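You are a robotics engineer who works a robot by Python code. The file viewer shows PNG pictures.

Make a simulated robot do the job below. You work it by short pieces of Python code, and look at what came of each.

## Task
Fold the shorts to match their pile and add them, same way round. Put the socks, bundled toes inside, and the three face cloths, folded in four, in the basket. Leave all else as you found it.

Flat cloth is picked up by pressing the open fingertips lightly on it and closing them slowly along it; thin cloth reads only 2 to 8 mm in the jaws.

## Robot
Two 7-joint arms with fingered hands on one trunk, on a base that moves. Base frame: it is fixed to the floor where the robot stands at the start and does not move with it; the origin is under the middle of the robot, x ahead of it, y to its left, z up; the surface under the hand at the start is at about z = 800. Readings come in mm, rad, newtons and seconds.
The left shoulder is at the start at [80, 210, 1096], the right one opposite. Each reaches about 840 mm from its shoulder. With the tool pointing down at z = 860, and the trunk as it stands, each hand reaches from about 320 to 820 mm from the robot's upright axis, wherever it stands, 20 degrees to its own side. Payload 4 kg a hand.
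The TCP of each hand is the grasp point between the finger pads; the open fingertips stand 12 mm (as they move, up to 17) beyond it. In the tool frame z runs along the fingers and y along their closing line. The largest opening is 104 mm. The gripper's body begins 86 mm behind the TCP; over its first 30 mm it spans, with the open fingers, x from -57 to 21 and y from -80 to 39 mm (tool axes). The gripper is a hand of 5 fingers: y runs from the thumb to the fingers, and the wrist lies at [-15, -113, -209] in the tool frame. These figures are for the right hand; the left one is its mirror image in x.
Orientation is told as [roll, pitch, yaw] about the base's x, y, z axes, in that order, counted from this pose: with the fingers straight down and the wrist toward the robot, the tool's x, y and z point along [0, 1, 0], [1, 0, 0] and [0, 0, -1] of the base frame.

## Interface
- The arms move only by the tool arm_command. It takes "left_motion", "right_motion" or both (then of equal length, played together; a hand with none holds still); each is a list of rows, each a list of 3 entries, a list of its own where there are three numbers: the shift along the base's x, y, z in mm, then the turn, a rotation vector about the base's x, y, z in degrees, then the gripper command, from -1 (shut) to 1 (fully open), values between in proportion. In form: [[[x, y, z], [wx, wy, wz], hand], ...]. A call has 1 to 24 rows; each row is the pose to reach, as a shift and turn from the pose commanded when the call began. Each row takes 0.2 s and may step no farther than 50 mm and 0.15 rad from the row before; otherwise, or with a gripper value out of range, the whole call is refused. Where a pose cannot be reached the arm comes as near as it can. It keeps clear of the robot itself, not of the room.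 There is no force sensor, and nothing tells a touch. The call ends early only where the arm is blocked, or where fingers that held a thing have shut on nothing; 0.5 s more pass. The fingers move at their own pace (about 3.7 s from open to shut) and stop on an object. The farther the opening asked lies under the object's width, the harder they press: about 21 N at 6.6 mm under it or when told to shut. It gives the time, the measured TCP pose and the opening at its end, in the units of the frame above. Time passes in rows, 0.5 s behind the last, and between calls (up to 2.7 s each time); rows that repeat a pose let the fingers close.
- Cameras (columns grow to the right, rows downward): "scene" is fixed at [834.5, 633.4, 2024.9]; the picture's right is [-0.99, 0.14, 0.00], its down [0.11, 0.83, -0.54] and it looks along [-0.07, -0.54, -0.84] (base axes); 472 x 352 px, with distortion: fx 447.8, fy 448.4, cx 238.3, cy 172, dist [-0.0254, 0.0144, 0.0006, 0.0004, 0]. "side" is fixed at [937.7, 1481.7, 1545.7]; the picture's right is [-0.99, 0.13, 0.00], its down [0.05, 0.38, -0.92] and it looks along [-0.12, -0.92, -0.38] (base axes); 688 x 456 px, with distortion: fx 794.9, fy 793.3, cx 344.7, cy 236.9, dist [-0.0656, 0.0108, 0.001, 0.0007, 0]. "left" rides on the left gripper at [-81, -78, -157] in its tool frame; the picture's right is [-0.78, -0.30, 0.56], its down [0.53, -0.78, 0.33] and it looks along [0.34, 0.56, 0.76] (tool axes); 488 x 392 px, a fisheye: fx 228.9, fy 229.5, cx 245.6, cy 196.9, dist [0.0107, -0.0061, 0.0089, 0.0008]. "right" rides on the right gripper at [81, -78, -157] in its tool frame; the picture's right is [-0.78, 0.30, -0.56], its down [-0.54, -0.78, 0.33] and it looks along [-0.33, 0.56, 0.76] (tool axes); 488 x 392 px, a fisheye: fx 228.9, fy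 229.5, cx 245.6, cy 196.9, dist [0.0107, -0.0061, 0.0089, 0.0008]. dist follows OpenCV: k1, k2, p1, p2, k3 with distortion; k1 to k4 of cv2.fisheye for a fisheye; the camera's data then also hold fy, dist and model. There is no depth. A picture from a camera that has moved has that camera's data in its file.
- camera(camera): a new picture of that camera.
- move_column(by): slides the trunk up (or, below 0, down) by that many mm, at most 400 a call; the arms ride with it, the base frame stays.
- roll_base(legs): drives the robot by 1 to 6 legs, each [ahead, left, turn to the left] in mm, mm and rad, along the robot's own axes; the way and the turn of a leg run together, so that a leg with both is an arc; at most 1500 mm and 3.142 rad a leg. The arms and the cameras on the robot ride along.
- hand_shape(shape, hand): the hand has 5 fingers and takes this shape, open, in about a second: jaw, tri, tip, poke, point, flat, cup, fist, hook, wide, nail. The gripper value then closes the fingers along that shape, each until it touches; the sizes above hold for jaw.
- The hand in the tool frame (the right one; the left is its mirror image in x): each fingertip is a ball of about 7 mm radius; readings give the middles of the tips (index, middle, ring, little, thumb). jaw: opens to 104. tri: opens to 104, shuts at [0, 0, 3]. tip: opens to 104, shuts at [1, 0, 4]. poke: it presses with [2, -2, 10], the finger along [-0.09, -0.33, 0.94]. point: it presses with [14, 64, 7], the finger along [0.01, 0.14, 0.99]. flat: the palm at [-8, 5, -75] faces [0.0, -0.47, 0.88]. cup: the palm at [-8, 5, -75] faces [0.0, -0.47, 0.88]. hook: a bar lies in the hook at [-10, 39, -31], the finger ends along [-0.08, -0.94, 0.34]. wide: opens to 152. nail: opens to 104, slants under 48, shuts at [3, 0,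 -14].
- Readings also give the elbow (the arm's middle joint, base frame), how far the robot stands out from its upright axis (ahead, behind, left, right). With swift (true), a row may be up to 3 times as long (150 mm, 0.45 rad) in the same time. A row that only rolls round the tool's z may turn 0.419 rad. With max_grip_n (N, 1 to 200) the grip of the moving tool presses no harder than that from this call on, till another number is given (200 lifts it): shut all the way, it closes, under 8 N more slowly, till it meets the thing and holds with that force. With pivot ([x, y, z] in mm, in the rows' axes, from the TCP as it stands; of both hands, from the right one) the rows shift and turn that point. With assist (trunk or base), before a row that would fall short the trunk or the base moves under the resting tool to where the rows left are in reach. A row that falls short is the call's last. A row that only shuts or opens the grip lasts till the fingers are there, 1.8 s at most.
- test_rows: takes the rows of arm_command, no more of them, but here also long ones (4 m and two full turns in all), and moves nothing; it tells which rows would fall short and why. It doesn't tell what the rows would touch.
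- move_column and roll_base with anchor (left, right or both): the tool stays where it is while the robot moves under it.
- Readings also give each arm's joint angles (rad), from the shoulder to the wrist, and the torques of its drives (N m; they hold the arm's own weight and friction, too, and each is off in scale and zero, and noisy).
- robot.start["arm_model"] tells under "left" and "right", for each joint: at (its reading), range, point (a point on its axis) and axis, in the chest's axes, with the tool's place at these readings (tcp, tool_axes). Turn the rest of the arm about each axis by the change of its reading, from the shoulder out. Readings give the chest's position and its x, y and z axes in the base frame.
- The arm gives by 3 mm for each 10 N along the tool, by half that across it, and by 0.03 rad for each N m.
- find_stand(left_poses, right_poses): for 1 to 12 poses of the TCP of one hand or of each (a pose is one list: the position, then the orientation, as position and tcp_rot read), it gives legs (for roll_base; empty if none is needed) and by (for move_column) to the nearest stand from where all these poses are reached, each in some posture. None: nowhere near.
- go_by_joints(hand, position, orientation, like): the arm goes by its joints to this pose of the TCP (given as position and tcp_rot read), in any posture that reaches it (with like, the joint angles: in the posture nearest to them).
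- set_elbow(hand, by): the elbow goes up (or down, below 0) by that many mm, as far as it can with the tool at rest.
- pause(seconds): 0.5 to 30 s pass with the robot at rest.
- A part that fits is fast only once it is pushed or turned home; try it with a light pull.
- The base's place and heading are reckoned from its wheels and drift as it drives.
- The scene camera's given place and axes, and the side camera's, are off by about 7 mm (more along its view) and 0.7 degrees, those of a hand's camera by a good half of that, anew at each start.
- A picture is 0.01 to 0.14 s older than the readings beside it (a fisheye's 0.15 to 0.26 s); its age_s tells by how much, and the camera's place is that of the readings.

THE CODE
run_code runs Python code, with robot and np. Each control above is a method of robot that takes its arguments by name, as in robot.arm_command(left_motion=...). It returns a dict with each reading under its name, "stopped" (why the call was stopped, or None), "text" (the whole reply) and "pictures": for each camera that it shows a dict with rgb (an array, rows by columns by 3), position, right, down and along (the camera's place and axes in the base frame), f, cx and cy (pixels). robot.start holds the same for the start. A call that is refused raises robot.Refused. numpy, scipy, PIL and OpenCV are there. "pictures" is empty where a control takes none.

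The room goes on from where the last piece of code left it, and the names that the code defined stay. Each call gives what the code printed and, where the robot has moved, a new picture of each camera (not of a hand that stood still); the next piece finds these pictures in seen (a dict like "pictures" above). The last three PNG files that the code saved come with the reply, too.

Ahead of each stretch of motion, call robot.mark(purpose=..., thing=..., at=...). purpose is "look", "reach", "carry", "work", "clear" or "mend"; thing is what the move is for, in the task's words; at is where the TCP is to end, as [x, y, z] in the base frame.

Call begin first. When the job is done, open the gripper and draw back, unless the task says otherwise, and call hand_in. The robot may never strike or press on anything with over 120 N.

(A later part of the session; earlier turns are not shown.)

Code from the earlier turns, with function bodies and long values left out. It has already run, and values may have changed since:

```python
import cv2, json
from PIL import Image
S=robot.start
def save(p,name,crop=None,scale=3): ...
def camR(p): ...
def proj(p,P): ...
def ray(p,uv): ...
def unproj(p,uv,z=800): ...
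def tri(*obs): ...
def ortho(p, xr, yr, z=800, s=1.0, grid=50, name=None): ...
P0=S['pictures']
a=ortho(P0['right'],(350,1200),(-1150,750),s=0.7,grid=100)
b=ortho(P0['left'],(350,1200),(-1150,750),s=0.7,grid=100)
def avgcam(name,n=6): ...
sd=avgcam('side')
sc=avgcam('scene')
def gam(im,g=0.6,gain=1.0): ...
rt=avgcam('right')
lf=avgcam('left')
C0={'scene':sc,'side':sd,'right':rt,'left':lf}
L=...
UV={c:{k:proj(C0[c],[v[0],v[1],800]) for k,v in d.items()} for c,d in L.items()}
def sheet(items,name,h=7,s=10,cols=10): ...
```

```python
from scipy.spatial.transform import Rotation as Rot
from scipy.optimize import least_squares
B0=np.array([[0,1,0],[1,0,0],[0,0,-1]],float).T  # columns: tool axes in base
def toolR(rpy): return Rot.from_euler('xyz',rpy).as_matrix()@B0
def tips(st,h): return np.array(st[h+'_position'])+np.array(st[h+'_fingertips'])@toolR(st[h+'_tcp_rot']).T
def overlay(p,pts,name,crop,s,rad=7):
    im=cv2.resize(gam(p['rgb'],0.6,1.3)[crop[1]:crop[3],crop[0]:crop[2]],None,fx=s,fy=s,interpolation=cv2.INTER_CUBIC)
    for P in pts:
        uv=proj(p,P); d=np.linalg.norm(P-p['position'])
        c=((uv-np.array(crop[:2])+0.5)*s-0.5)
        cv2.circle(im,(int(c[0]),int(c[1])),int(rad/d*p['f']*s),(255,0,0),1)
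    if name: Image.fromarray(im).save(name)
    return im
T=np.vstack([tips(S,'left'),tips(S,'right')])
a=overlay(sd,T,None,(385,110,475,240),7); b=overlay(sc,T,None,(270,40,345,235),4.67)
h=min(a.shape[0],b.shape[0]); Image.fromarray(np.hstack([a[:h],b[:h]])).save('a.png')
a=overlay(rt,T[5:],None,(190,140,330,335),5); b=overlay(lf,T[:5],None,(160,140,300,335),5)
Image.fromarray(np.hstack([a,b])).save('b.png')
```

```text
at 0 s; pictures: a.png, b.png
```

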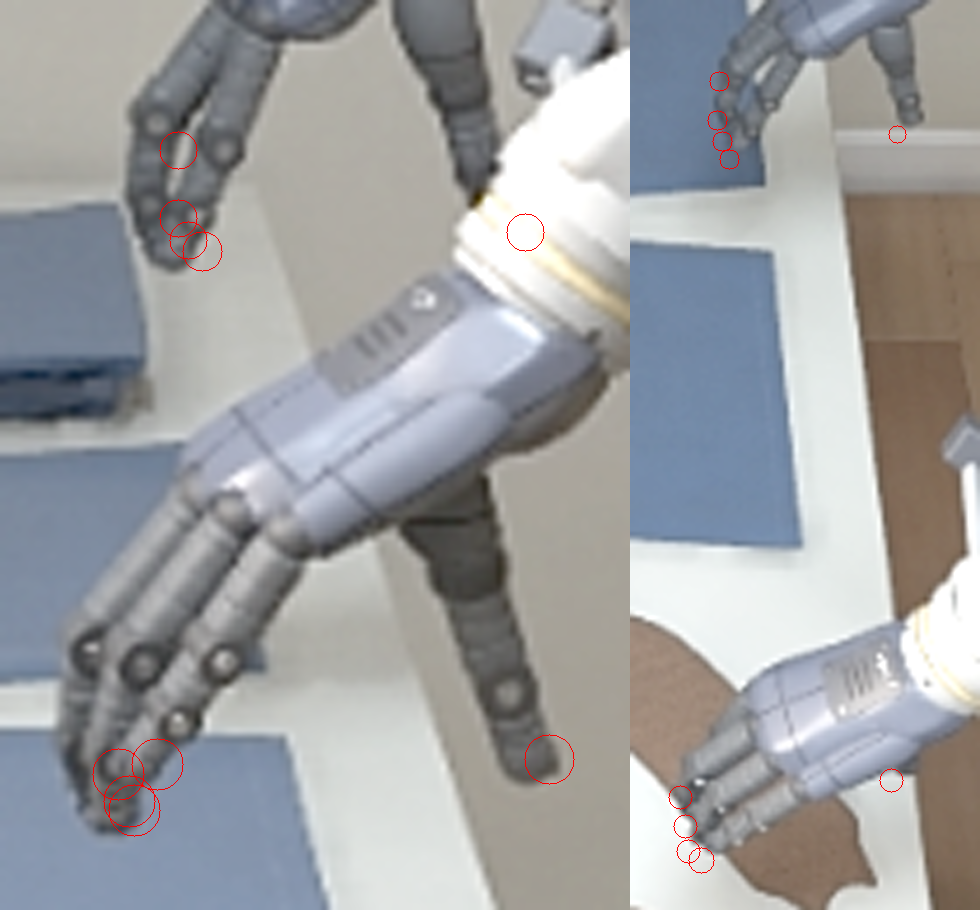

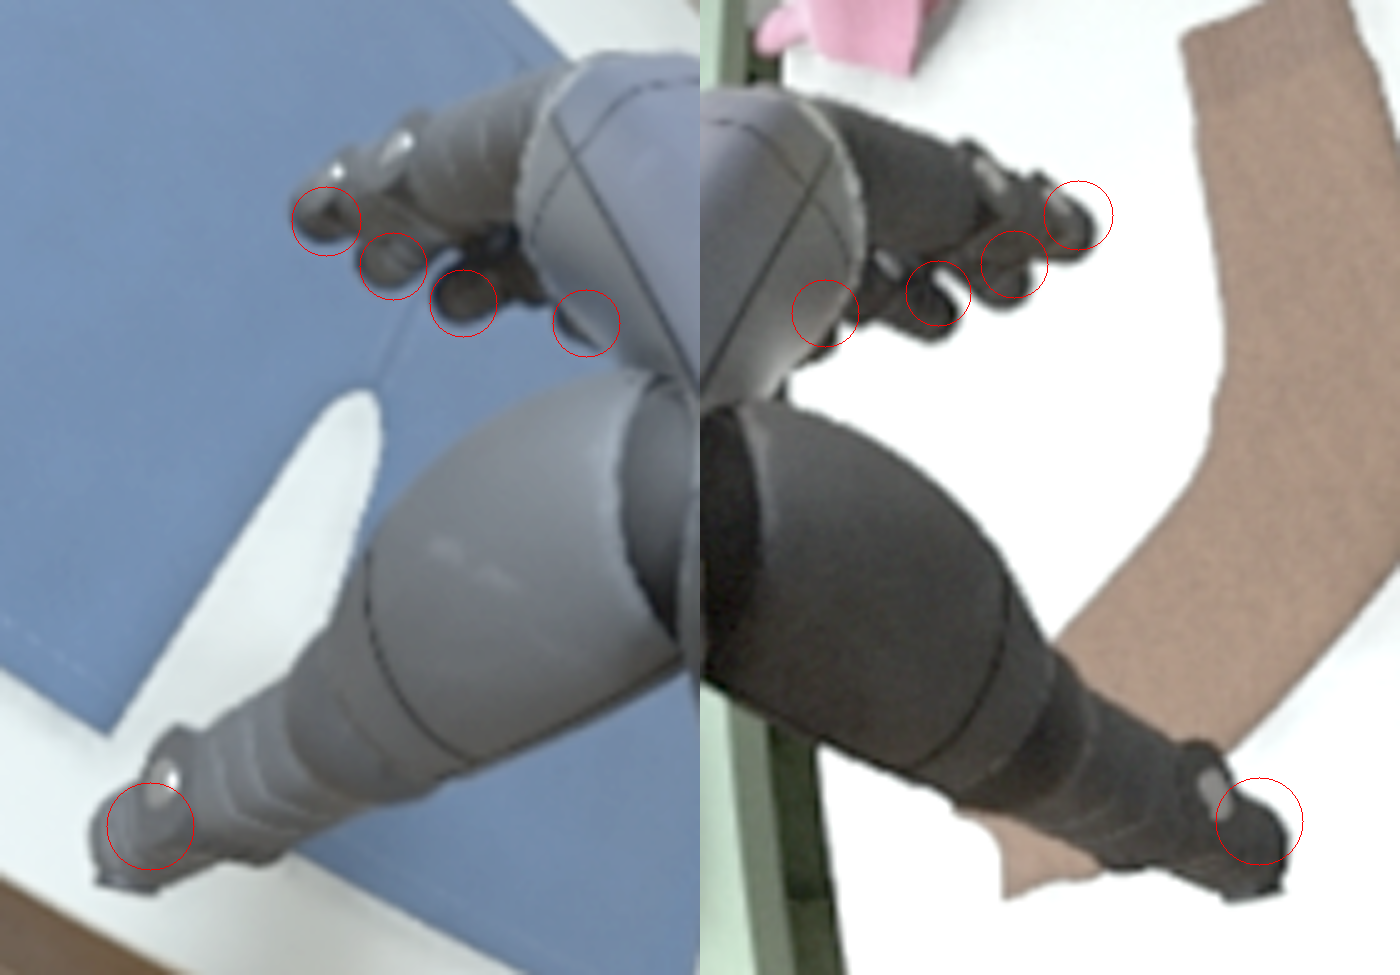

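```python
adj={('scene','s1b'):(-2,2),('scene','s1t'):(-4,0),('scene','wr'):(-6,0),('scene','hl'):(0,-2),('scene','hr'):(4,0),('scene','hli'):(3,0),('scene','s1a'):(1,2),('scene','s2b'):(0,3),
('side','s1b'):(-5,3),('side','s2b'):(0,3),('side','wr'):(-7,0),('side','hl'):(-5,6),('side','hli'):(5,2),('side','tc'):(8,0),('side','s1a'):(0,-3),('side','s2a'):(0,-5),('side','cr'):(-4,0),
('right','s1a'):(5,0),('right','s1b'):(-4,-2),('right','s2b'):(-4,0),('right','hl'):(7,-5),('right','hli'):(-3,-3),('right','hr'):(5,0),('right','wl'):(0,0),
('left','s1b'):(2,7),('left','s2a'):(3,0),('left','s2t'):(-3,2),('left','s2u'):(-10,3),('left','s1u'):(-6,2),('left','wl'):(14,0),('left','tc'):(-5,-2)}
OBS=[]
for c in UV:
    for k,uv in UV[c].items(): OBS.append((c,C0[c],k,uv+np.array(adj.get((c,k),(0,0)))/10.,0.6))
TL,TR=tips(S,'left'),tips(S,'right')
KN=[]
def kn(c,P,d,s,sig): KN.append((c,C0[c],P,proj(C0[c],P)+np.array(d)/s,sig))
for P,d in zip(TR[[0,1,2,4]],[(-3,-10),(-1,-8),(0,-9),(-17,20)]): kn('right',P,d,5,1.5 if d[0]>-10 else 4)
for P,d in zip(TL[[0,1,2,4]],[(-14,16),(-14,15),(-10,18),(-16,31)]): kn('left',P,d,5,1.5 if d[1]<30 else 4)
kn('side',TL[4],(-21,-2),7,1.);kn('side',TL[0],(-25,-2),7,1.);kn('side',TR[0],(-28,-6),7,1.)
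kn('scene',TR[4],(13,-18),4.67,1.);kn('scene',TR[0],(11,-16),4.67,1.2)
CN=['scene','side','right','left']
def corr(p,x):
    q=dict(p); R=camR(p); q['position']=p['position']+x[:3]@R
    R2=Rot.from_rotvec(np.radians(x[3:6])).as_matrix()@R
    q['right'],q['down'],q['along']=R2; return q
def solve():
    names=sorted({o[2] for o in OBS})
    init=[]
    for n in names:
        o=[o for o in OBS if o[2]==n][0]; init+=list(unproj(o[1],o[3])[:2])
    def res(x):
        cx={c:x[6*i:6*i+6] for i,c in enumerate(CN)}; z=x[24]; pts=dict(zip(names,x[25:].reshape(-1,2))); r=[]
        for c,p,k,uv,sg in OBS: r+=list((proj(corr(p,cx[c]),[*pts[k],z+(0 if k=='tc' else 4)])-uv)/sg)
        for c,p,P,uv,sg in KN: r+=list((proj(corr(p,cx[c]),P)-uv)/sg)
        for c in CN:
            f=1 if c in('scene','side') else .55
            r+=list(cx[c]/(f*np.array([5,5,9,.5,.5,.5])))
        r.append((z-800)/10)
        return np.array(r)
    s=least_squares(res,np.r_[np.zeros(24),800,init],loss='soft_l1')
    cov=np.linalg.inv(s.jac.T@s.jac)
    print('rms',np.sqrt(np.mean(s.fun**2)),'z',s.x[24],np.sqrt(cov[24,24]))
    return {c:s.x[6*i:6*i+6] for i,c in enumerate(CN)},s.x[24],dict(zip(names,s.x[25:].reshape(-1,2)))
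CX,ZT,PT=solve()
np.set_printoptions(precision=2,suppress=True,linewidth=160)
print(CX); print(PT)
def cc(name,p): return corr(p,CX[name])
```

```text
rms 0.5955585481747855 z 799.2544921492093 1.4810066530896764
{'scene': array([-1.45,  1.05,  1.25,  0.45,  0.22,  0.01]), 'side': array([ 2.42, -0.77, -1.79,  0.02, -0.14, -0.21]), 'right': array([ 1.06,  0.74,  5.63,  0.22,  0.09, -0.12]), 'left': array([ 1.78, -2.93,  3.25, -0.08, -0.08,  0.08])}
{'cr': array([ 651.07, -491.9 ]), 'hl': array([ 506.91, -158.29]), 'hli': array([ 469.62, -435.59]), 'hr': array([ 422.36, -788.46]), 'hri': array([ 460.78, -505.04]), 's1a': array([879.45, 130.79]), 's1b': array([862.04,  54.1 ]), 's1t': array([614.63, 357.38]), 's1u': array([572.76, 342.33]), 's2a': array([851.32, -60.13]), 's2b': array([ 844.62, -137.6 ]), 's2t': array([554.38, 123.37]), 's2u': array([515.05, 101.91]), 'tc': array([529.35, 448.58]), 'wl': array([ 967.18, -340.39]), 'wr': array([ 912.69, -739.14])}
at 0 s; pictures: none, as the robot has not moved
```

```python
sc_,sd_,rt_,lf_=[cc(n,C0[n]) for n in CN]
a=unproj(sc_,(348,351),799.5); b=unproj(sc_,(305.3,0),799.5); print('front',a,b)
ang=np.arctan2(*(a-b)[:2][::-1])-np.pi/2; print(np.degrees(ang))
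TH=ang
RT=Rot.from_euler('z',TH).as_matrix()
def toT(P): return np.asarray(P,float)@RT
def toB(P): return np.asarray(P,float)@RT.T
print('front',toT(a),toT(b))
print('back',toT(unproj(sc_,(72,351),799.5)),toT(unproj(sc_,(138,0),799.5)))
print('side corners',[toT(unproj(sd_,u,799.5)) for u in [(72,409),(511,409),(421,136.5)]])
print({k:toT([*v,0])[:2] for k,v in PT.items()})
print('tv far low',*(lambda r:(toT(r[0]),r[1]))(tri((sc_,(112.5,110)),(sd_,(190,88)))))
print('tv near low',*(lambda r:(toT(r[0]),r[1]))(tri((sc_,(24,289)),(sd_,(70,147)))))
print('basket near-left rim',*(lambda r:(toT(r[0]),r[1]))(tri((sc_,(142.5,19)),(sd_,(217,152.5)))))
print('basket near-right rim',*(lambda r:(toT(r[0]),r[1]))(tri((sc_,(210,19)),(sd_,(304,152.5)))))
print('wall base',toT(unproj(sc_,(340,81.5),0)),toT(unproj(sd_,(520,328),0)))
for z in (0,150,250,300): print('base front',z,unproj(sc_,(345,255),z),unproj(sc_,(353,290),z))
save(gam(sc['rgbf'],0.6,1.3),'a.png',crop=(320,170,472,340),scale=6)
save(gam(sd['rgbf'],0.6,1.3),'b.png',scale=2)
save(gam(lf['rgbf'],0.6,1.3),'c.png',scale=3)
```

```text
front [528.32 447.17 799.5 ] [ 335.2  -958.69  799.5 ]
-7.821593487203993
front [462.55 514.91 799.5 ] [ 462.55 -904.15  799.5 ]
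back [1178.54  517.04  799.5 ] [1181.45 -906.49  799.5 ]
side corners [array([1177.5 ,  519.24,  799.5 ]), array([462.54, 515.75, 799.5 ]), array([  468.07, -1163.26,   799.5 ])]
{'cr': array([ 711.95, -398.73]), 'hl': array([523.73, -87.83]), 'hli': array([ 524.53, -367.62]), 'hr': array([ 525.74, -723.65]), 'hri': array([ 525.22, -437.63]), 's1a': array([853.47, 249.26]), 's1b': array([846.66, 170.91]), 's1t': array([560.28, 437.7 ]), 's1u': array([520.84, 417.09]), 's2a': array([851.58,  56.28]), 's2b': array([855.48, -21.38]), 's2t': array([532.44, 197.67]), 's2u': array([496.39, 171.05]), 'tc': array([463.38, 516.44]), 'wl': array([1004.5, -205.6]), 'wr': array([1004.79, -608.05])}
tv far low [1034.02   73.37 1232.71] [1.2, 1.2]
tv near low [1130.85  491.57 1234.08] [0.6, 0.6]
basket near-left rim [1118.78 -678.27  883.02] [0.7, 0.7]
basket near-right rim [ 858.61 -677.97  882.22] [0.3, 0.3]
wall base [  128.96 -1194.21     0.  ] [   41.07 -1200.67     0.  ]
base front 0 [ 227.88 -100.24    0.  ] [235.39  70.49   0.  ]
base front 150 [272.96 -45.85 150.  ] [279.91 112.22 150.  ]
base front 250 [303.02  -9.59 250.  ] [309.6  140.04 250.  ]
base front 300 [318.05   8.54 300.  ] [324.44 153.95 300.  ]
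at 0 s; pictures: a.png, b.png, c.png
```

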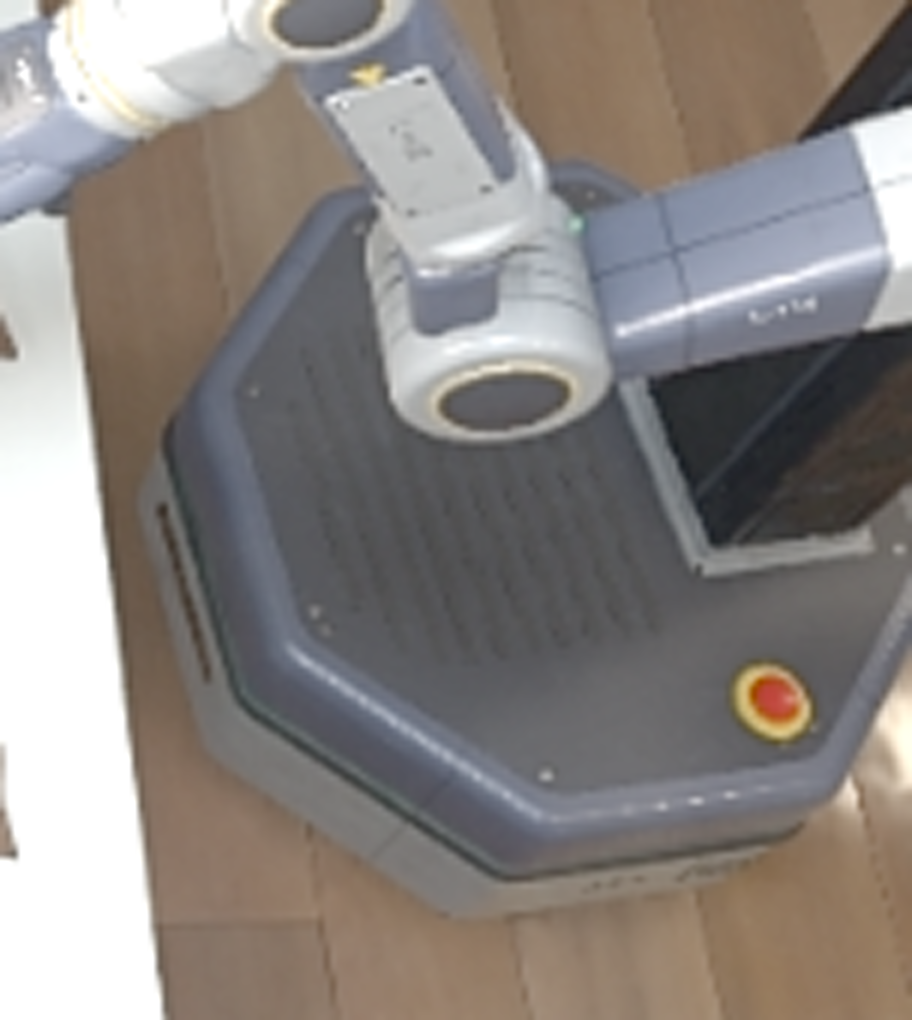

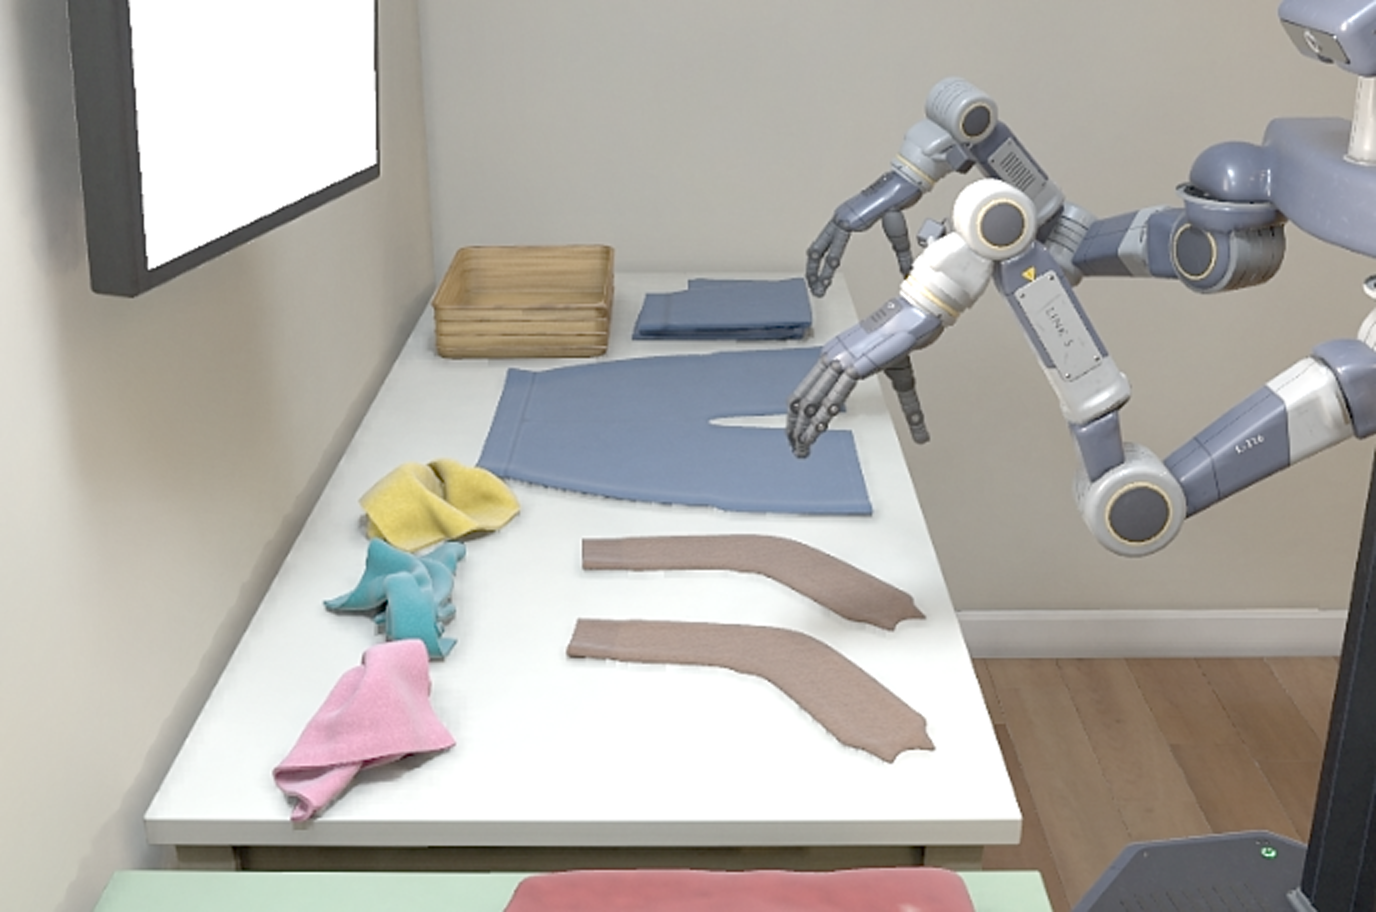

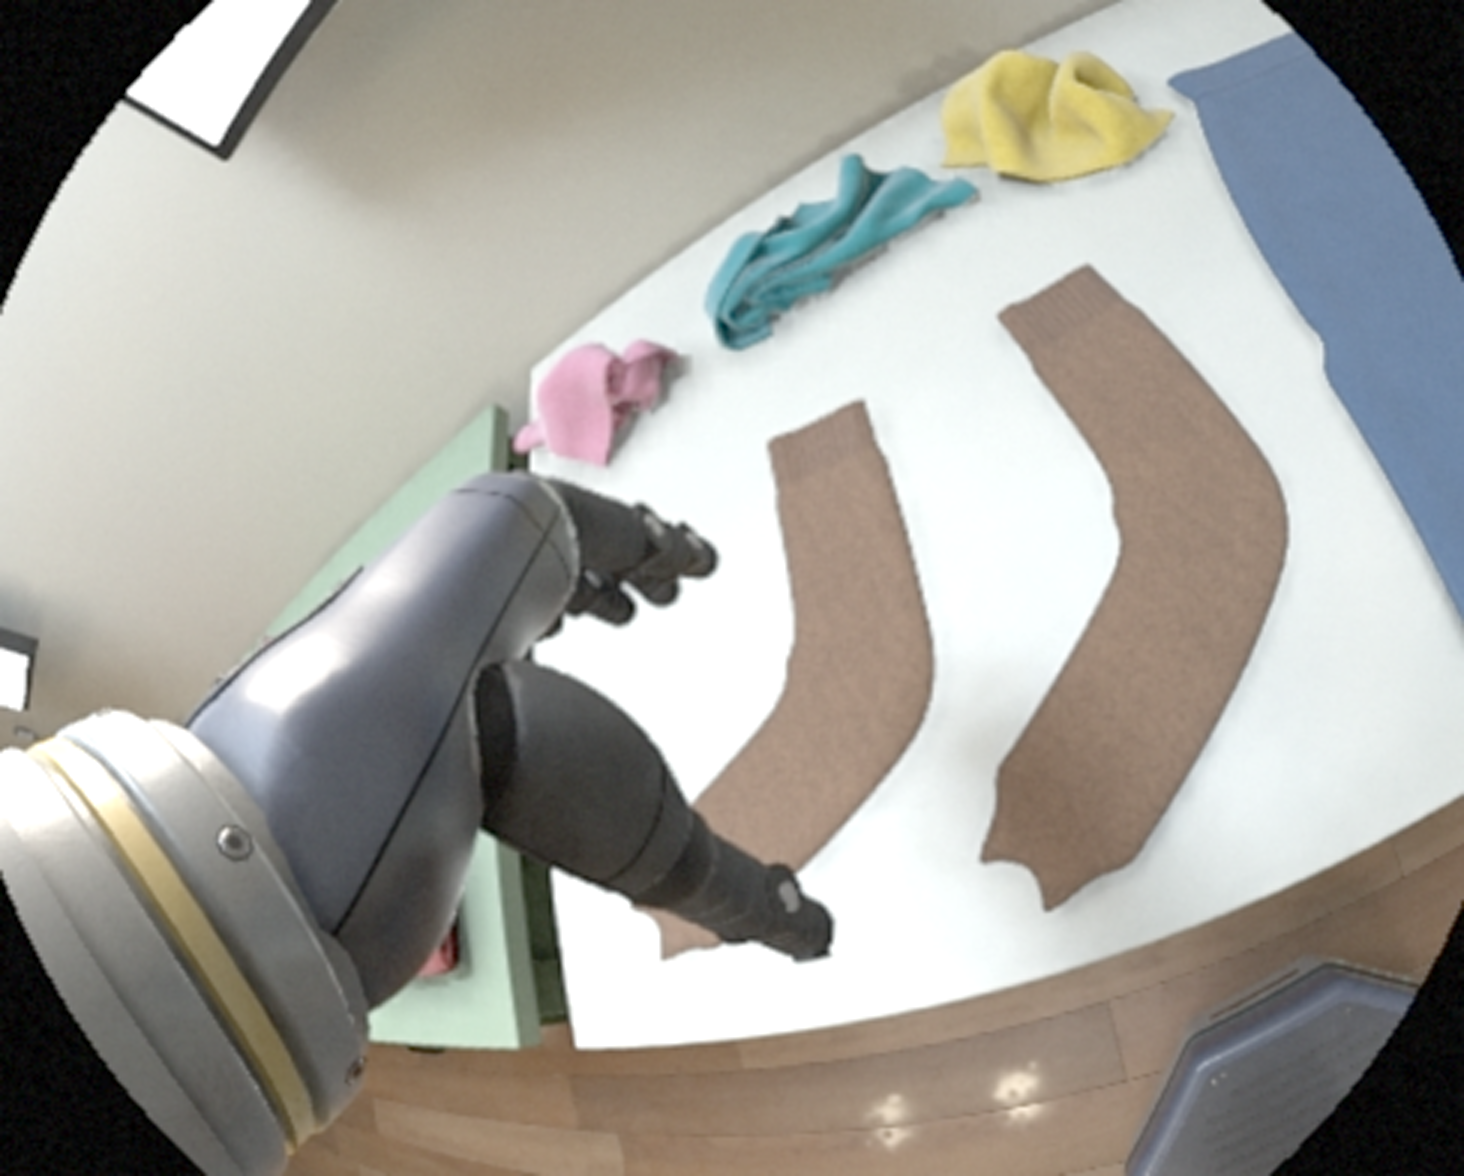

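```python
def orthoT(p,ur,vr,z=800,s=1.0,grid=50,name=None,g=None):
    q=dict(p); q['position']=toT(p['position'])
    for k in('right','down','along'): q[k]=toT(p[k])
    if g: q['rgb']=gam(p.get('rgbf',p['rgb']),*g)
    return ortho(q,ur,vr,z,s,grid,name)
def T3(*obs):
    X,e=tri(*obs); return toT(X).round(1),e
print('top waist corner',T3((sc_,(205+238/14,250/14)),(sd_,(305+190/13,128+478/13))))
print('bottom waist corner',T3((sc_,(205+198/14,286/14)),(sd_,(305+143/13,128+540/13))))
print('top fold corner',T3((sc_,(205+1148/14,205/14)),(sd_,(305+1308/13,128+428/13))))
for z in (820,830,840):
    print(z,[toT(unproj(sd_,(305+a/13-.5,128+b/13-.5),z))[:2] for a,b in [(235,245),(510,222),(510,157),(1260,148)]])
print('basket far',[toT(unproj(sd_,u,882.5))[:2] for u in [(230,123),(306,123)]])
a=orthoT(sc_,(450,1200),(-1200,-50),z=803,s=1.2,g=(0.7,1.5),name='a.png')
AM=S['arm_model']
def fk(h,q,full=False):
    m=AM[h]; R=np.eye(3); t=np.zeros(3); pts=[];axs=[]
    for i in range(7):
        a=np.array(m['axis'][i]);a=a/np.linalg.norm(a);p=np.array(m['point'][i])
        pts.append(R@p+t);axs.append(R@a)
        Ri=Rot.from_rotvec(a*(q[i]-m['at'][i])).as_matrix()
        t=R@(p-Ri@p)+t; R=R@Ri
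    P=R@np.array(m['tcp'])+t; Rt=R@np.array(m['tool_axes']).T
    return (P,Rt,np.array(pts),np.array(axs)) if full else (P,Rt)
def ik(h,P,Rt,q0,it=60):
    q=np.array(q0,float); rg=np.array(AM[h]['range']); lo=rg[:,0]+.03; hi=rg[:,1]-.03; mid=rg.mean(1)
    for _ in range(it):
        p,R,pts,axs=fk(h,q,True)
        e=np.r_[(P-p)/300,Rot.from_matrix(Rt@R.T).as_rotvec()]
        if np.linalg.norm(e)<2e-3: break
        J=np.vstack([np.cross(axs,p-pts).T/300,axs.T])
        n=np.linalg.norm(e); e=e*min(1,0.4/n)
        free=np.ones(7)
        for _2 in range(3):
            Jf=J*free; dq=Jf.T@np.linalg.solve(Jf@Jf.T+2e-3*np.eye(6),e)
            bad=((q<=lo+1e-6)&(dq<0))|((q>=hi-1e-6)&(dq>0))
            if not bad.any(): break
            free[bad]=0
        q=np.clip(q+dq,lo,hi)
    p,R=fk(h,q)
    return q,np.linalg.norm(P-p),np.degrees(Rot.from_matrix(Rt@R.T).magnitude())
for h in('left','right'):
    p,R,pts,axs=fk(h,S[h+'_joint angles'],True); print(p,np.linalg.norm(np.diff(np.vstack([pts,p]),axis=0),axis=1))
```

```text
top waist corner (array([ 816.3, -766.4,  816.7]), [0.1, 0.1])
bottom waist corner (array([ 828.4, -771.7,  799.5]), [0.3, 0.3])
top fold corner (array([ 550.2, -773.7,  826.7]), [0.6, 0.6])
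820 [array([ 813.31, -963.43]), array([ 742.98, -984.73]), array([  743.37, -1047.81]), array([  545.08, -1056.27])]
830 [array([ 812.1 , -928.22]), array([ 742.73, -949.22]), array([  743.12, -1011.44]), array([  547.55, -1019.78])]
840 [array([ 810.88, -893.01]), array([ 742.49, -913.71]), array([ 742.87, -975.07]), array([ 550.02, -983.29])]
basket far [array([ 1129.24, -1035.95]), array([  870.79, -1032.33])]
[590.76 123.71 -82.2 ] [ 70.    90.03 210.95  98.05 203.94  69.94 169.73]
[ 470.97 -348.94  -71.  ] [ 70.    90.04 210.95  98.11 203.99  70.02 169.7 ]
at 0 s; pictures: a.png
```

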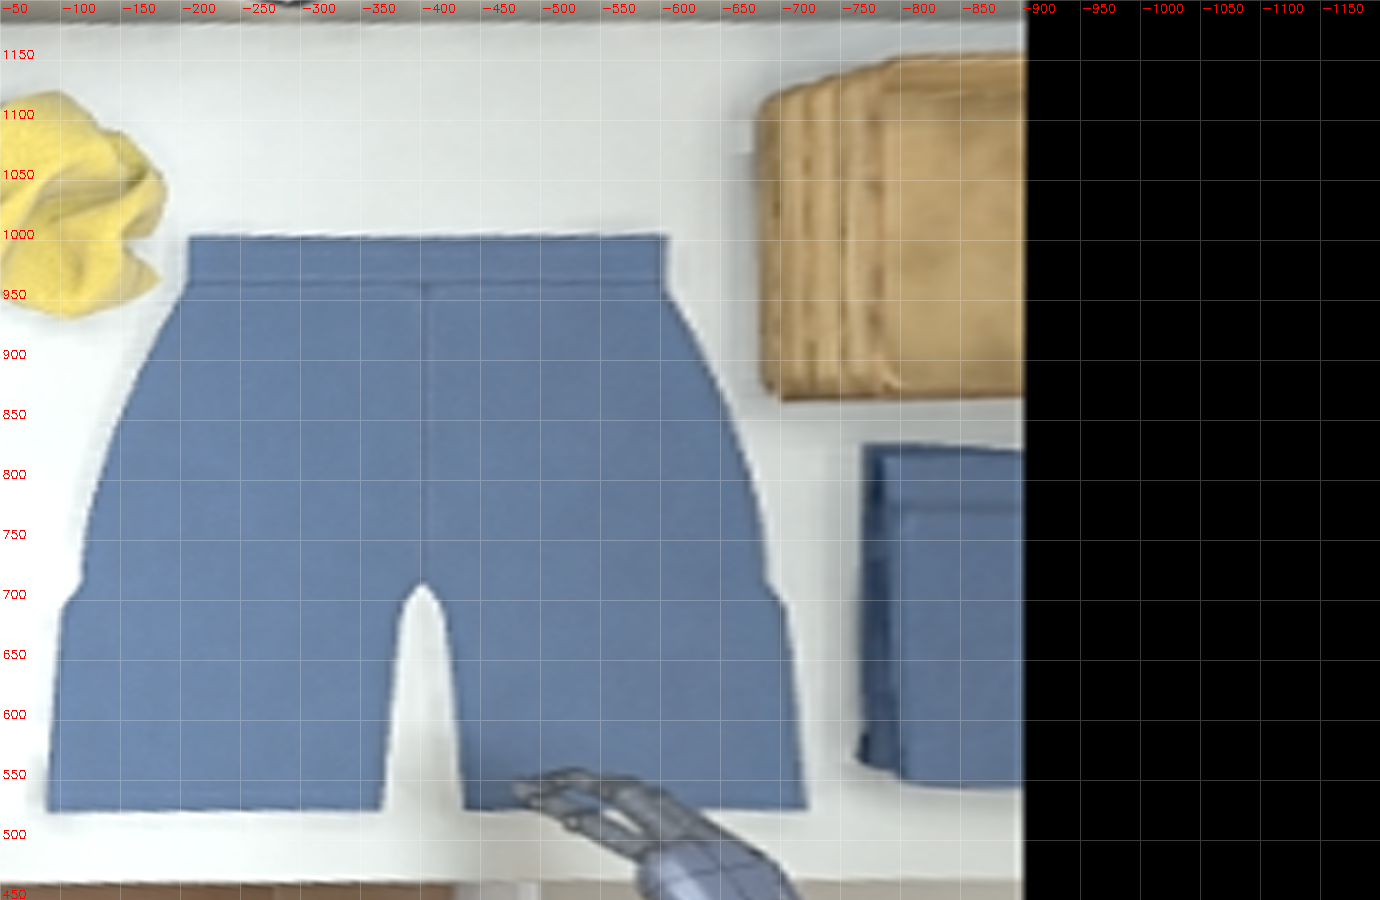

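```python
def Rz(d): return Rot.from_euler('z',d,degrees=True).as_matrix()
def ori(yaw=0,tilt=0,side=0):
    # in table axes; tilt>0: fingers point forward (wrist sinks toward the thumb side); side>0: fingers point to the hand's left
    return Rz(yaw)@Rot.from_euler('y',-tilt,degrees=True).as_matrix()@Rot.from_euler('x',side,degrees=True).as_matrix()@B0
def state():
    global ST
    return ST
ST=S
def virt_rows(st,stand,poses,h,g=0.0):
    # poses in table axes for a virtual stand (u,v,heading deg,chest z) -> rows for the present stand
    x,y,hd=st['robot x, y, heading']; Rb=Rz(np.degrees(hd)); cz=st['chest position'][2]
    Rv=Rz(stand[2]); P0=np.array(st[h+'_position']); R0=toolR(st[h+'_tcp_rot']); rows=[]
    for P,R in poses:
        Pr=Rv.T@(np.array(P,float)-[stand[0],stand[1],stand[3]]); Pb=Rb@Pr+[x,y,cz]; Rb2=Rb@Rv.T@R
        rows.append([list(map(float,Pb-P0)),list(map(float,np.degrees(Rot.from_matrix(Rb2@R0.T).as_rotvec()))),g])
    return rows
def vtest(stand,Lp=None,Rp=None):
    kw={}
    if Lp: kw['left_motion']=virt_rows(ST,stand,Lp,'left')
    if Rp: kw['right_motion']=virt_rows(ST,stand,Rp,'right')
    try: return robot.test_rows(**kw)
    except robot.Refused as e: return {'text':'REFUSED '+str(e)}
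def arc(a,b,hgt,n,R0,R1):
    out=[]
    for t in np.linspace(0,1,n):
        P=np.array(a,float)*(1-t)+np.array(b,float)*t; P[2]+=hgt*np.sin(np.pi*t)
        out.append((P,(Rot.from_rotvec(t*Rot.from_matrix(R1@R0.T).as_rotvec())).as_matrix()@R0))
    return out
Lp=arc((545,-100,812),(545,-705,820),170,9,ori(-70),ori(-80)); Rp=arc((985,-222,812),(985,-592,820),110,9,ori(20,10),ori(0,10))
r=vtest((270,-340,15,1300),Lp,Rp); print(r)
```

```text
{'stopped': None, 'text': 'every row is in reach\nleft fingertips at the last pose, as now bent (base frame): [[161.0, -478.0, 614.0], [178.0, -480.0, 613.0], [195.0, -483.0, 617.0], [210.0, -481.0, 636.0], [177.0, -362.0, 615.0]]\nright fingertips at the last pose, as now bent (base frame): [[683.0, -433.0, 625.0], [680.0, -450.0, 624.0], [675.0, -466.0, 628.0], [666.0, -479.0, 646.0], [570.0, -409.0, 605.0]]', 'every row is in reach': '', 'left fingertips at the last pose, as now bent (base frame)': [[161.0, -478.0, 614.0], [178.0, -480.0, 613.0], [195.0, -483.0, 617.0], [210.0, -481.0, 636.0], [177.0, -362.0, 615.0]], 'right fingertips at the last pose, as now bent (base frame)': [[683.0, -433.0, 625.0], [680.0, -450.0, 624.0], [675.0, -466.0, 628.0], [666.0, -479.0, 646.0], [570.0, -409.0, 605.0]], 'pictures': {}}
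at 0 s; pictures: scene, side
```

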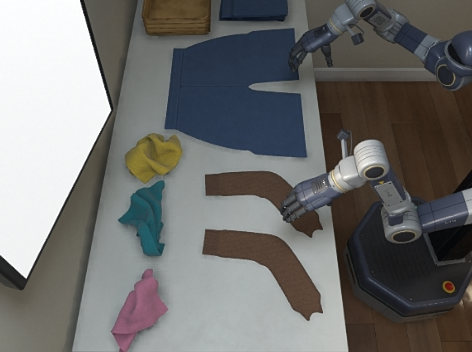

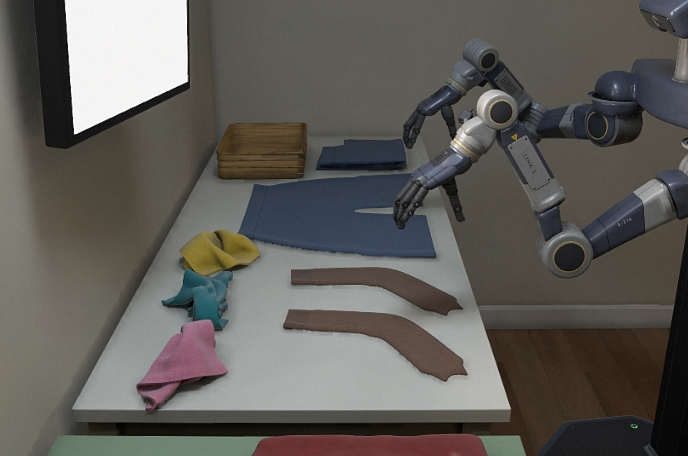

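```python
def vt(*a):
    t=vtest(*a)['text']; return ' | '.join(l for l in t.split('\n') if 'fingertips' not in l)[:420]
print('collide?',vt((0,0,0,1096),[((600,-60,950),ori())],[((600,40,950),ori())]))
for stand in [(200,-340,15,1250),(200,-380,25,1250),(200,-400,25,1200),(240,-360,20,1280),(200,-450,30,1200)]:
    print(stand,vt(stand,Lp,Rp))
def chain(h,stand,poses,q0=None):
    Rv=Rz(stand[2]); o=np.array([stand[0],stand[1],stand[3]]); q=q0 if q0 is not None else ST[h+'_joint angles']; out=[]
    for P,R in poses:
        q,e,a=ik(h,Rv.T@(np.array(P,float)-o),Rv.T@R,q); p,_,pts,_=fk(h,q,True)
        out.append((q,e,a,np.vstack([pts,p])@Rv.T+o))
    return out
for h,pp in(('left',Lp),('right',Rp)):
    for q,e,a,pts in chain(h,(240,-360,20,1280),pp): print(h,q,round(e),round(a),'elb',pts[3].round(),'wr',pts[5].round())
```

```text
collide? left hand would fall short: row 1 (row 1: the arm would meet the other arm; short by 43.0 mm and 0.0 rad; another posture of the arm reaches the last pose; with assist the robot looks for a place from which the rows are in reach) | right hand would fall short: row 1 (row 1: the arm would meet the other arm; short by 108.0 mm and 0.0 rad; another posture of the arm reaches the last pose; with assist the robot looks fo
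(200, -340, 15, 1250) left hand would fall short: row 9 (row 9: the arm would meet the other arm; short by 41.0 mm and 0.017 rad; the last pose is in reach with the trunk moved by -50.0 mm; with assist the robot looks for a place from which the rows are in reach) | right hand would fall short: row 1, 2 (row 1: joint 4 at its end (1 is at the shoulder); short by 29.0 mm and 0.0 rad; another posture of the arm reaches the last pose; with as
(200, -380, 25, 1250) right hand would fall short: row 1 (row 1: joint 4 at its end (1 is at the shoulder); short by 6.0 mm and 0.0 rad; another posture of the arm reaches the last pose; with assist the robot looks for a place from which the rows are in reach)
(200, -400, 25, 1200) every row is in reach
(240, -360, 20, 1280) every row is in reach
(200, -450, 30, 1200) every row is in reach
left [ 0.14  0.13 -0.    1.51  0.64 -1.71 -1.64] 0 0 elb [ 257. -127.  980.] wr [ 520.   12. 1021.]
left [-0.01  0.1  -0.1   1.77  0.67 -1.76 -1.32] 0 0 elb [ 250. -130.  980.] wr [ 523.  -64. 1088.]
left [-0.16  0.17 -0.22  1.9   0.66 -1.77 -0.99] 0 0 elb [ 272. -125.  981.] wr [ 525. -139. 1144.]
left [-0.33  0.31 -0.33  1.91  0.63 -1.75 -0.71] 0 0 elb [ 314. -128.  989.] wr [ 527. -214. 1181.]
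left [-0.5   0.44 -0.41  1.81  0.59 -1.66 -0.51] 0 0 elb [ 352. -144. 1001.] wr [ 530. -289. 1195.]
left [-0.67  0.54 -0.47  1.62  0.55 -1.51 -0.39] 0 0 elb [ 377. -170. 1015.] wr [ 532. -364. 1183.]
left [-0.83  0.64 -0.51  1.35  0.53 -1.3  -0.34] 0 0 elb [ 392. -203. 1030.] wr [ 535. -440. 1147.]
left [-1.01  0.78 -0.52  0.94  0.57 -1.02 -0.35] 0 0 elb [ 403. -249. 1054.] wr [ 538. -515. 1093.]
left [-1.32  1.11 -0.42  0.06  0.83 -0.6  -0.67] 2 0 elb [ 393. -346. 1130.] wr [ 539. -589. 1030.]
right [-0.08  1.05 -1.14  0.11  0.64 -0.32  0.55] 0 0 elb [ 625. -440. 1126.] wr [ 850. -287.  998.]
right [ 0.27  1.06 -1.42  0.61  0.55 -0.54  0.82] 0 0 elb [ 645. -529. 1131.] wr [ 848. -327. 1041.]
right [ 0.47  1.08 -1.44  0.85  0.53 -0.67  0.83] 0 0 elb [ 643. -581. 1136.] wr [ 846. -367. 1078.]
right [ 0.62  1.09 -1.44  1.    0.54 -0.75  0.8 ] 0 0 elb [ 634. -620. 1141.] wr [ 844. -407. 1103.]
right [ 0.74  1.09 -1.45  1.08  0.56 -0.77  0.77] 0 0 elb [ 621. -650. 1141.] wr [ 842. -447. 1112.]
right [ 0.85  1.07 -1.47  1.1   0.56 -0.74  0.74] 0 0 elb [ 605. -673. 1136.] wr [ 840. -487. 1105.]
right [ 0.93  1.04 -1.49  1.07  0.56 -0.68  0.7 ] 0 0 elb [ 589. -688. 1127.] wr [ 839. -527. 1082.]
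right [ 0.98  0.99 -1.51  0.97  0.57 -0.57  0.66] 0 0 elb [ 574. -695. 1117.] wr [ 838. -567. 1047.]
right [ 1.    0.96 -1.53  0.81  0.62 -0.43  0.59] 0 0 elb [ 568. -694. 1108.] wr [ 837. -607. 1006.]
at 0 s; pictures: scene, side
```

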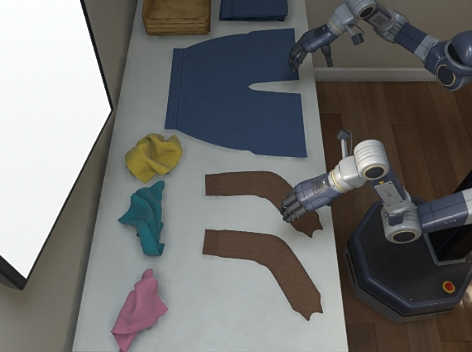

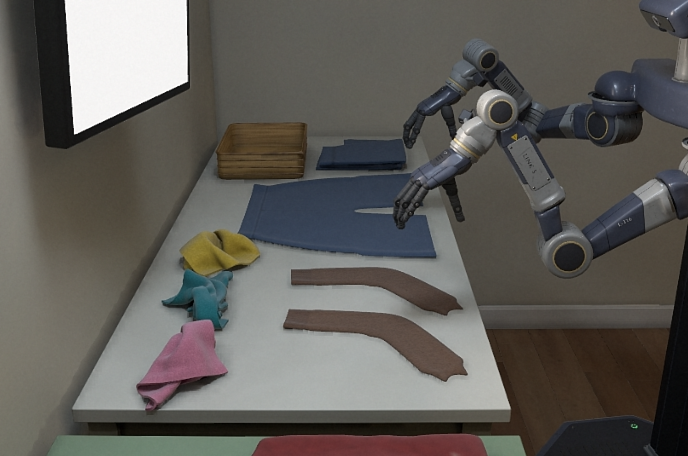

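```python
from scipy.interpolate import PchipInterpolator, CubicSpline
from scipy.spatial.transform import Slerp
DR=np.zeros(3)   # drift: true table coords = Rz(DR[2])*(told table coords - DC) + DC + DR[:2]
DC=np.array([750.,-400,0])
def b2t(P): return (toT(P)-DC)@Rz(DR[2]).T+DC+[DR[0],DR[1],0]
def t2b(P): return toB((np.asarray(P,float)-DC-[DR[0],DR[1],0])@Rz(DR[2])+DC)
def Rt2b(R): return RT@Rz(-DR[2])@R
def Rb2t(R): return Rz(DR[2])@RT.T@R
CMD={}; GR={'left':1.0,'right':1.0}; LOG=[]
def sync(hs=('left','right')):
    for h in hs: CMD[h]=(np.array(ST[h+'_position'],float),toolR(ST[h+'_tcp_rot']))
sync()
def upd(r):
    global ST
    ST=r; LOG.append({k:v for k,v in r.items() if k!='pictures'})
    if r['stopped']: print('STOPPED',r['stopped'])
def cur(h): return b2t(CMD[h][0]),Rb2t(CMD[h][1])
def stand():
    x,y,hd=ST['robot x, y, heading']; p=b2t([x,y,0]); return np.array([p[0],p[1],np.degrees(hd-TH)+DR[2],ST['chest position'][2]])
def show():
    for h in('left','right'):
        P=b2t(ST[h+'_position']); print(h,'tcp',P.round(1),'err',(P-cur(h)[0]).round(1),'open',ST[h+'_opening'],'elbow',b2t(ST[h+'_elbow']).round(),'q',np.array(ST[h+'_joint angles']),'tq',np.array(ST[h+'_joint torques']))
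    print('stand',stand().round(1),'t',ST['time_s'])
def mark(purpose,thing,P): robot.mark(purpose=purpose,thing=thing,at=[round(float(a),1) for a in t2b(P)])
def drive(u,v,hd,anchor=None):
    s=stand(); d=Rz(-s[2])@[u-s[0],v-s[1],0]; th=np.radians(hd-s[2])
    if abs(th)>1e-3: a=np.linalg.solve(np.array([[np.sin(th),np.cos(th)-1],[1-np.cos(th),np.sin(th)]])/th,d[:2])
    else: a=d[:2]
    kw={'anchor':anchor} if anchor else {}
    r=robot.roll_base(legs=[[float(a[0]),float(a[1]),float(th)]],**kw); upd(r); sync(); return r
def column(by,anchor=None):
    kw={'anchor':anchor} if anchor else {}
    r=robot.move_column(by=float(by),**kw); upd(r); sync(); return r
mark('reach','shorts',(545,-100,900))
column(105); r=drive(200,-440,28); print(r['text']); show()
```

```text
time_s: 5.0
left_position: [655.2, -148.5, 1115.4]
left_tcp_rot: [0.0, 0.003, 0.342]
left_opening: 103.6
left_shape: jaw
left_fingertips: [[-6.3, 58.1, 3.2], [11.3, 58.4, 4.2], [28.2, 60.7, -0.1], [43.1, 58.1, -18.7], [-0.2, -59.2, 2.3]]
left_joint angles: [-0.134, 1.152, -0.061, 1.438, -0.054, -1.953, 0.141]
left_joint torques: [0.89, 14.42, 0.0, 2.69, -0.22, 0.9, 0.35]
left_elbow: [400.0, -184.0, 1061.0]
right_position: [700.4, -634.5, 1128.6]
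right_tcp_rot: [-0.002, 0.002, 0.342]
right_opening: 103.6
right_shape: jaw
right_fingertips: [[6.6, 57.6, 3.1], [-11.3, 59.1, 3.9], [-27.7, 59.3, 0.4], [-43.5, 56.6, -20.0], [-0.3, -58.8, 2.1]]
right_joint angles: [1.196, 1.405, -0.857, 1.772, 1.234, -1.709, 0.367]
right_joint torques: [0.72, 10.65, 3.97, -0.25, -0.31, 1.02, 0.06]
right_elbow: [462.0, -867.1, 1139.0]
trunk travel left (down, up): [-576.0, 264.0]
robot x, y, heading: [136.6, -461.1, 0.336]
stands out: [670.0, 270.0, 280.0, 560.0]
chest position: [137.6, -463.0, 1200.7]
chest axes: [[0.9428, 0.3335, -0.0026], [-0.3335, 0.9428, -0.0002], [0.0024, 0.0011, 1.0]]
left tcp [ 669.3  -58.  1115.4] err [0. 0. 0.] open 103.6 elbow [ 421. -128. 1061.] q [-0.13  1.15 -0.06  1.44 -0.05 -1.95  0.14] tq [ 0.89 14.42  0.    2.69 -0.22  0.9   0.35]
right tcp [ 780.2 -533.3 1128.6] err [0. 0. 0.] open 103.6 elbow [ 576. -796. 1139.] q [ 1.2   1.41 -0.86  1.77  1.23 -1.71  0.37] tq [ 0.72 10.65  3.97 -0.25 -0.31  1.02  0.06]
stand [ 198.1 -438.2   27.1 1200.7] t 5.0
at 5 s; pictures: scene, right, left, side
```

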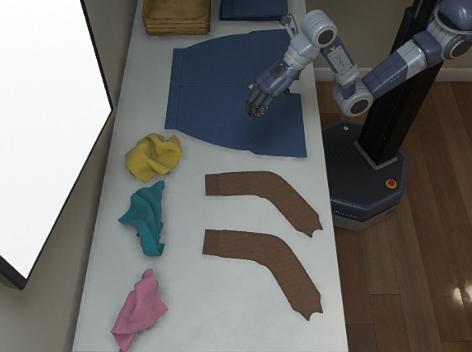

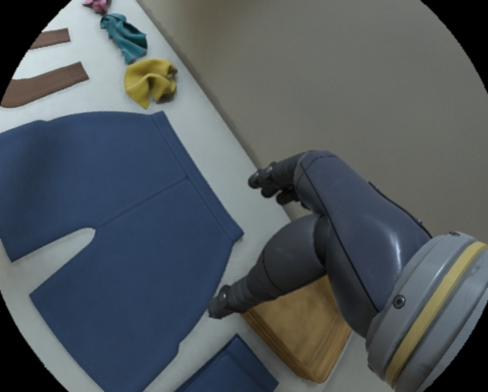

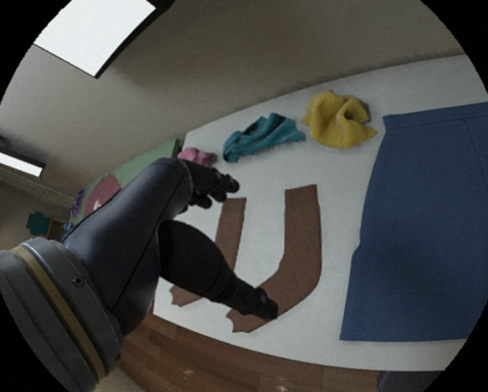

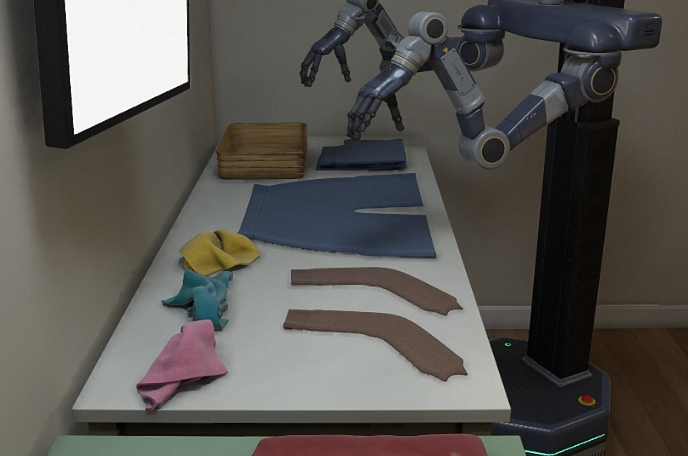

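```python
def camT(name,p):
    q=cc(name,p)
    if name in('left','right'):
        q['position']=b2t(q['position'])
        for k in('right','down','along'): q[k]=Rb2t(q[k])
    else:
        q['position']=toT(q['position'])
        for k in('right','down','along'): q[k]=toT(q[k])
    return q
RAW={}
def snap(name,n=4):
    RAW[name]=avgcam(name,n); return camT(name,RAW[name])
def top(p,ur,vr,z=802,s=2,name=None,g=(0.7,1.3),grid=50):
    q=dict(p); q['rgb']=gam(p.get('rgbf',p['rgb']),*g); return ortho(q,ur,vr,z,s,grid,name)
LM={k:np.r_[toT([*v,0])[:2],803.] for k,v in PT.items()}
r_=snap('right'); l_=snap('left')
sheet([('r '+k,r_,proj(r_,LM[k])) for k in('s1a','s1b','s2a','s2b','wl','wr','hli','hri','cr')]+[('l '+k,l_,proj(l_,LM[k])) for k in('s1b','s2a','s2b','s1u','s2u','s2t','wl','hl','tc')],'a.png',cols=9)
save(gam(r_['rgbf'],0.7,1.7),'b.png',crop=(150,310,310,392),scale=9)
top(r_,(450,1200),(-1100,-50),z=803,s=1.3,name='c.png',g=(0.7,1.5));
```

```text
at 5 s; pictures: a.png, b.png, c.png
```

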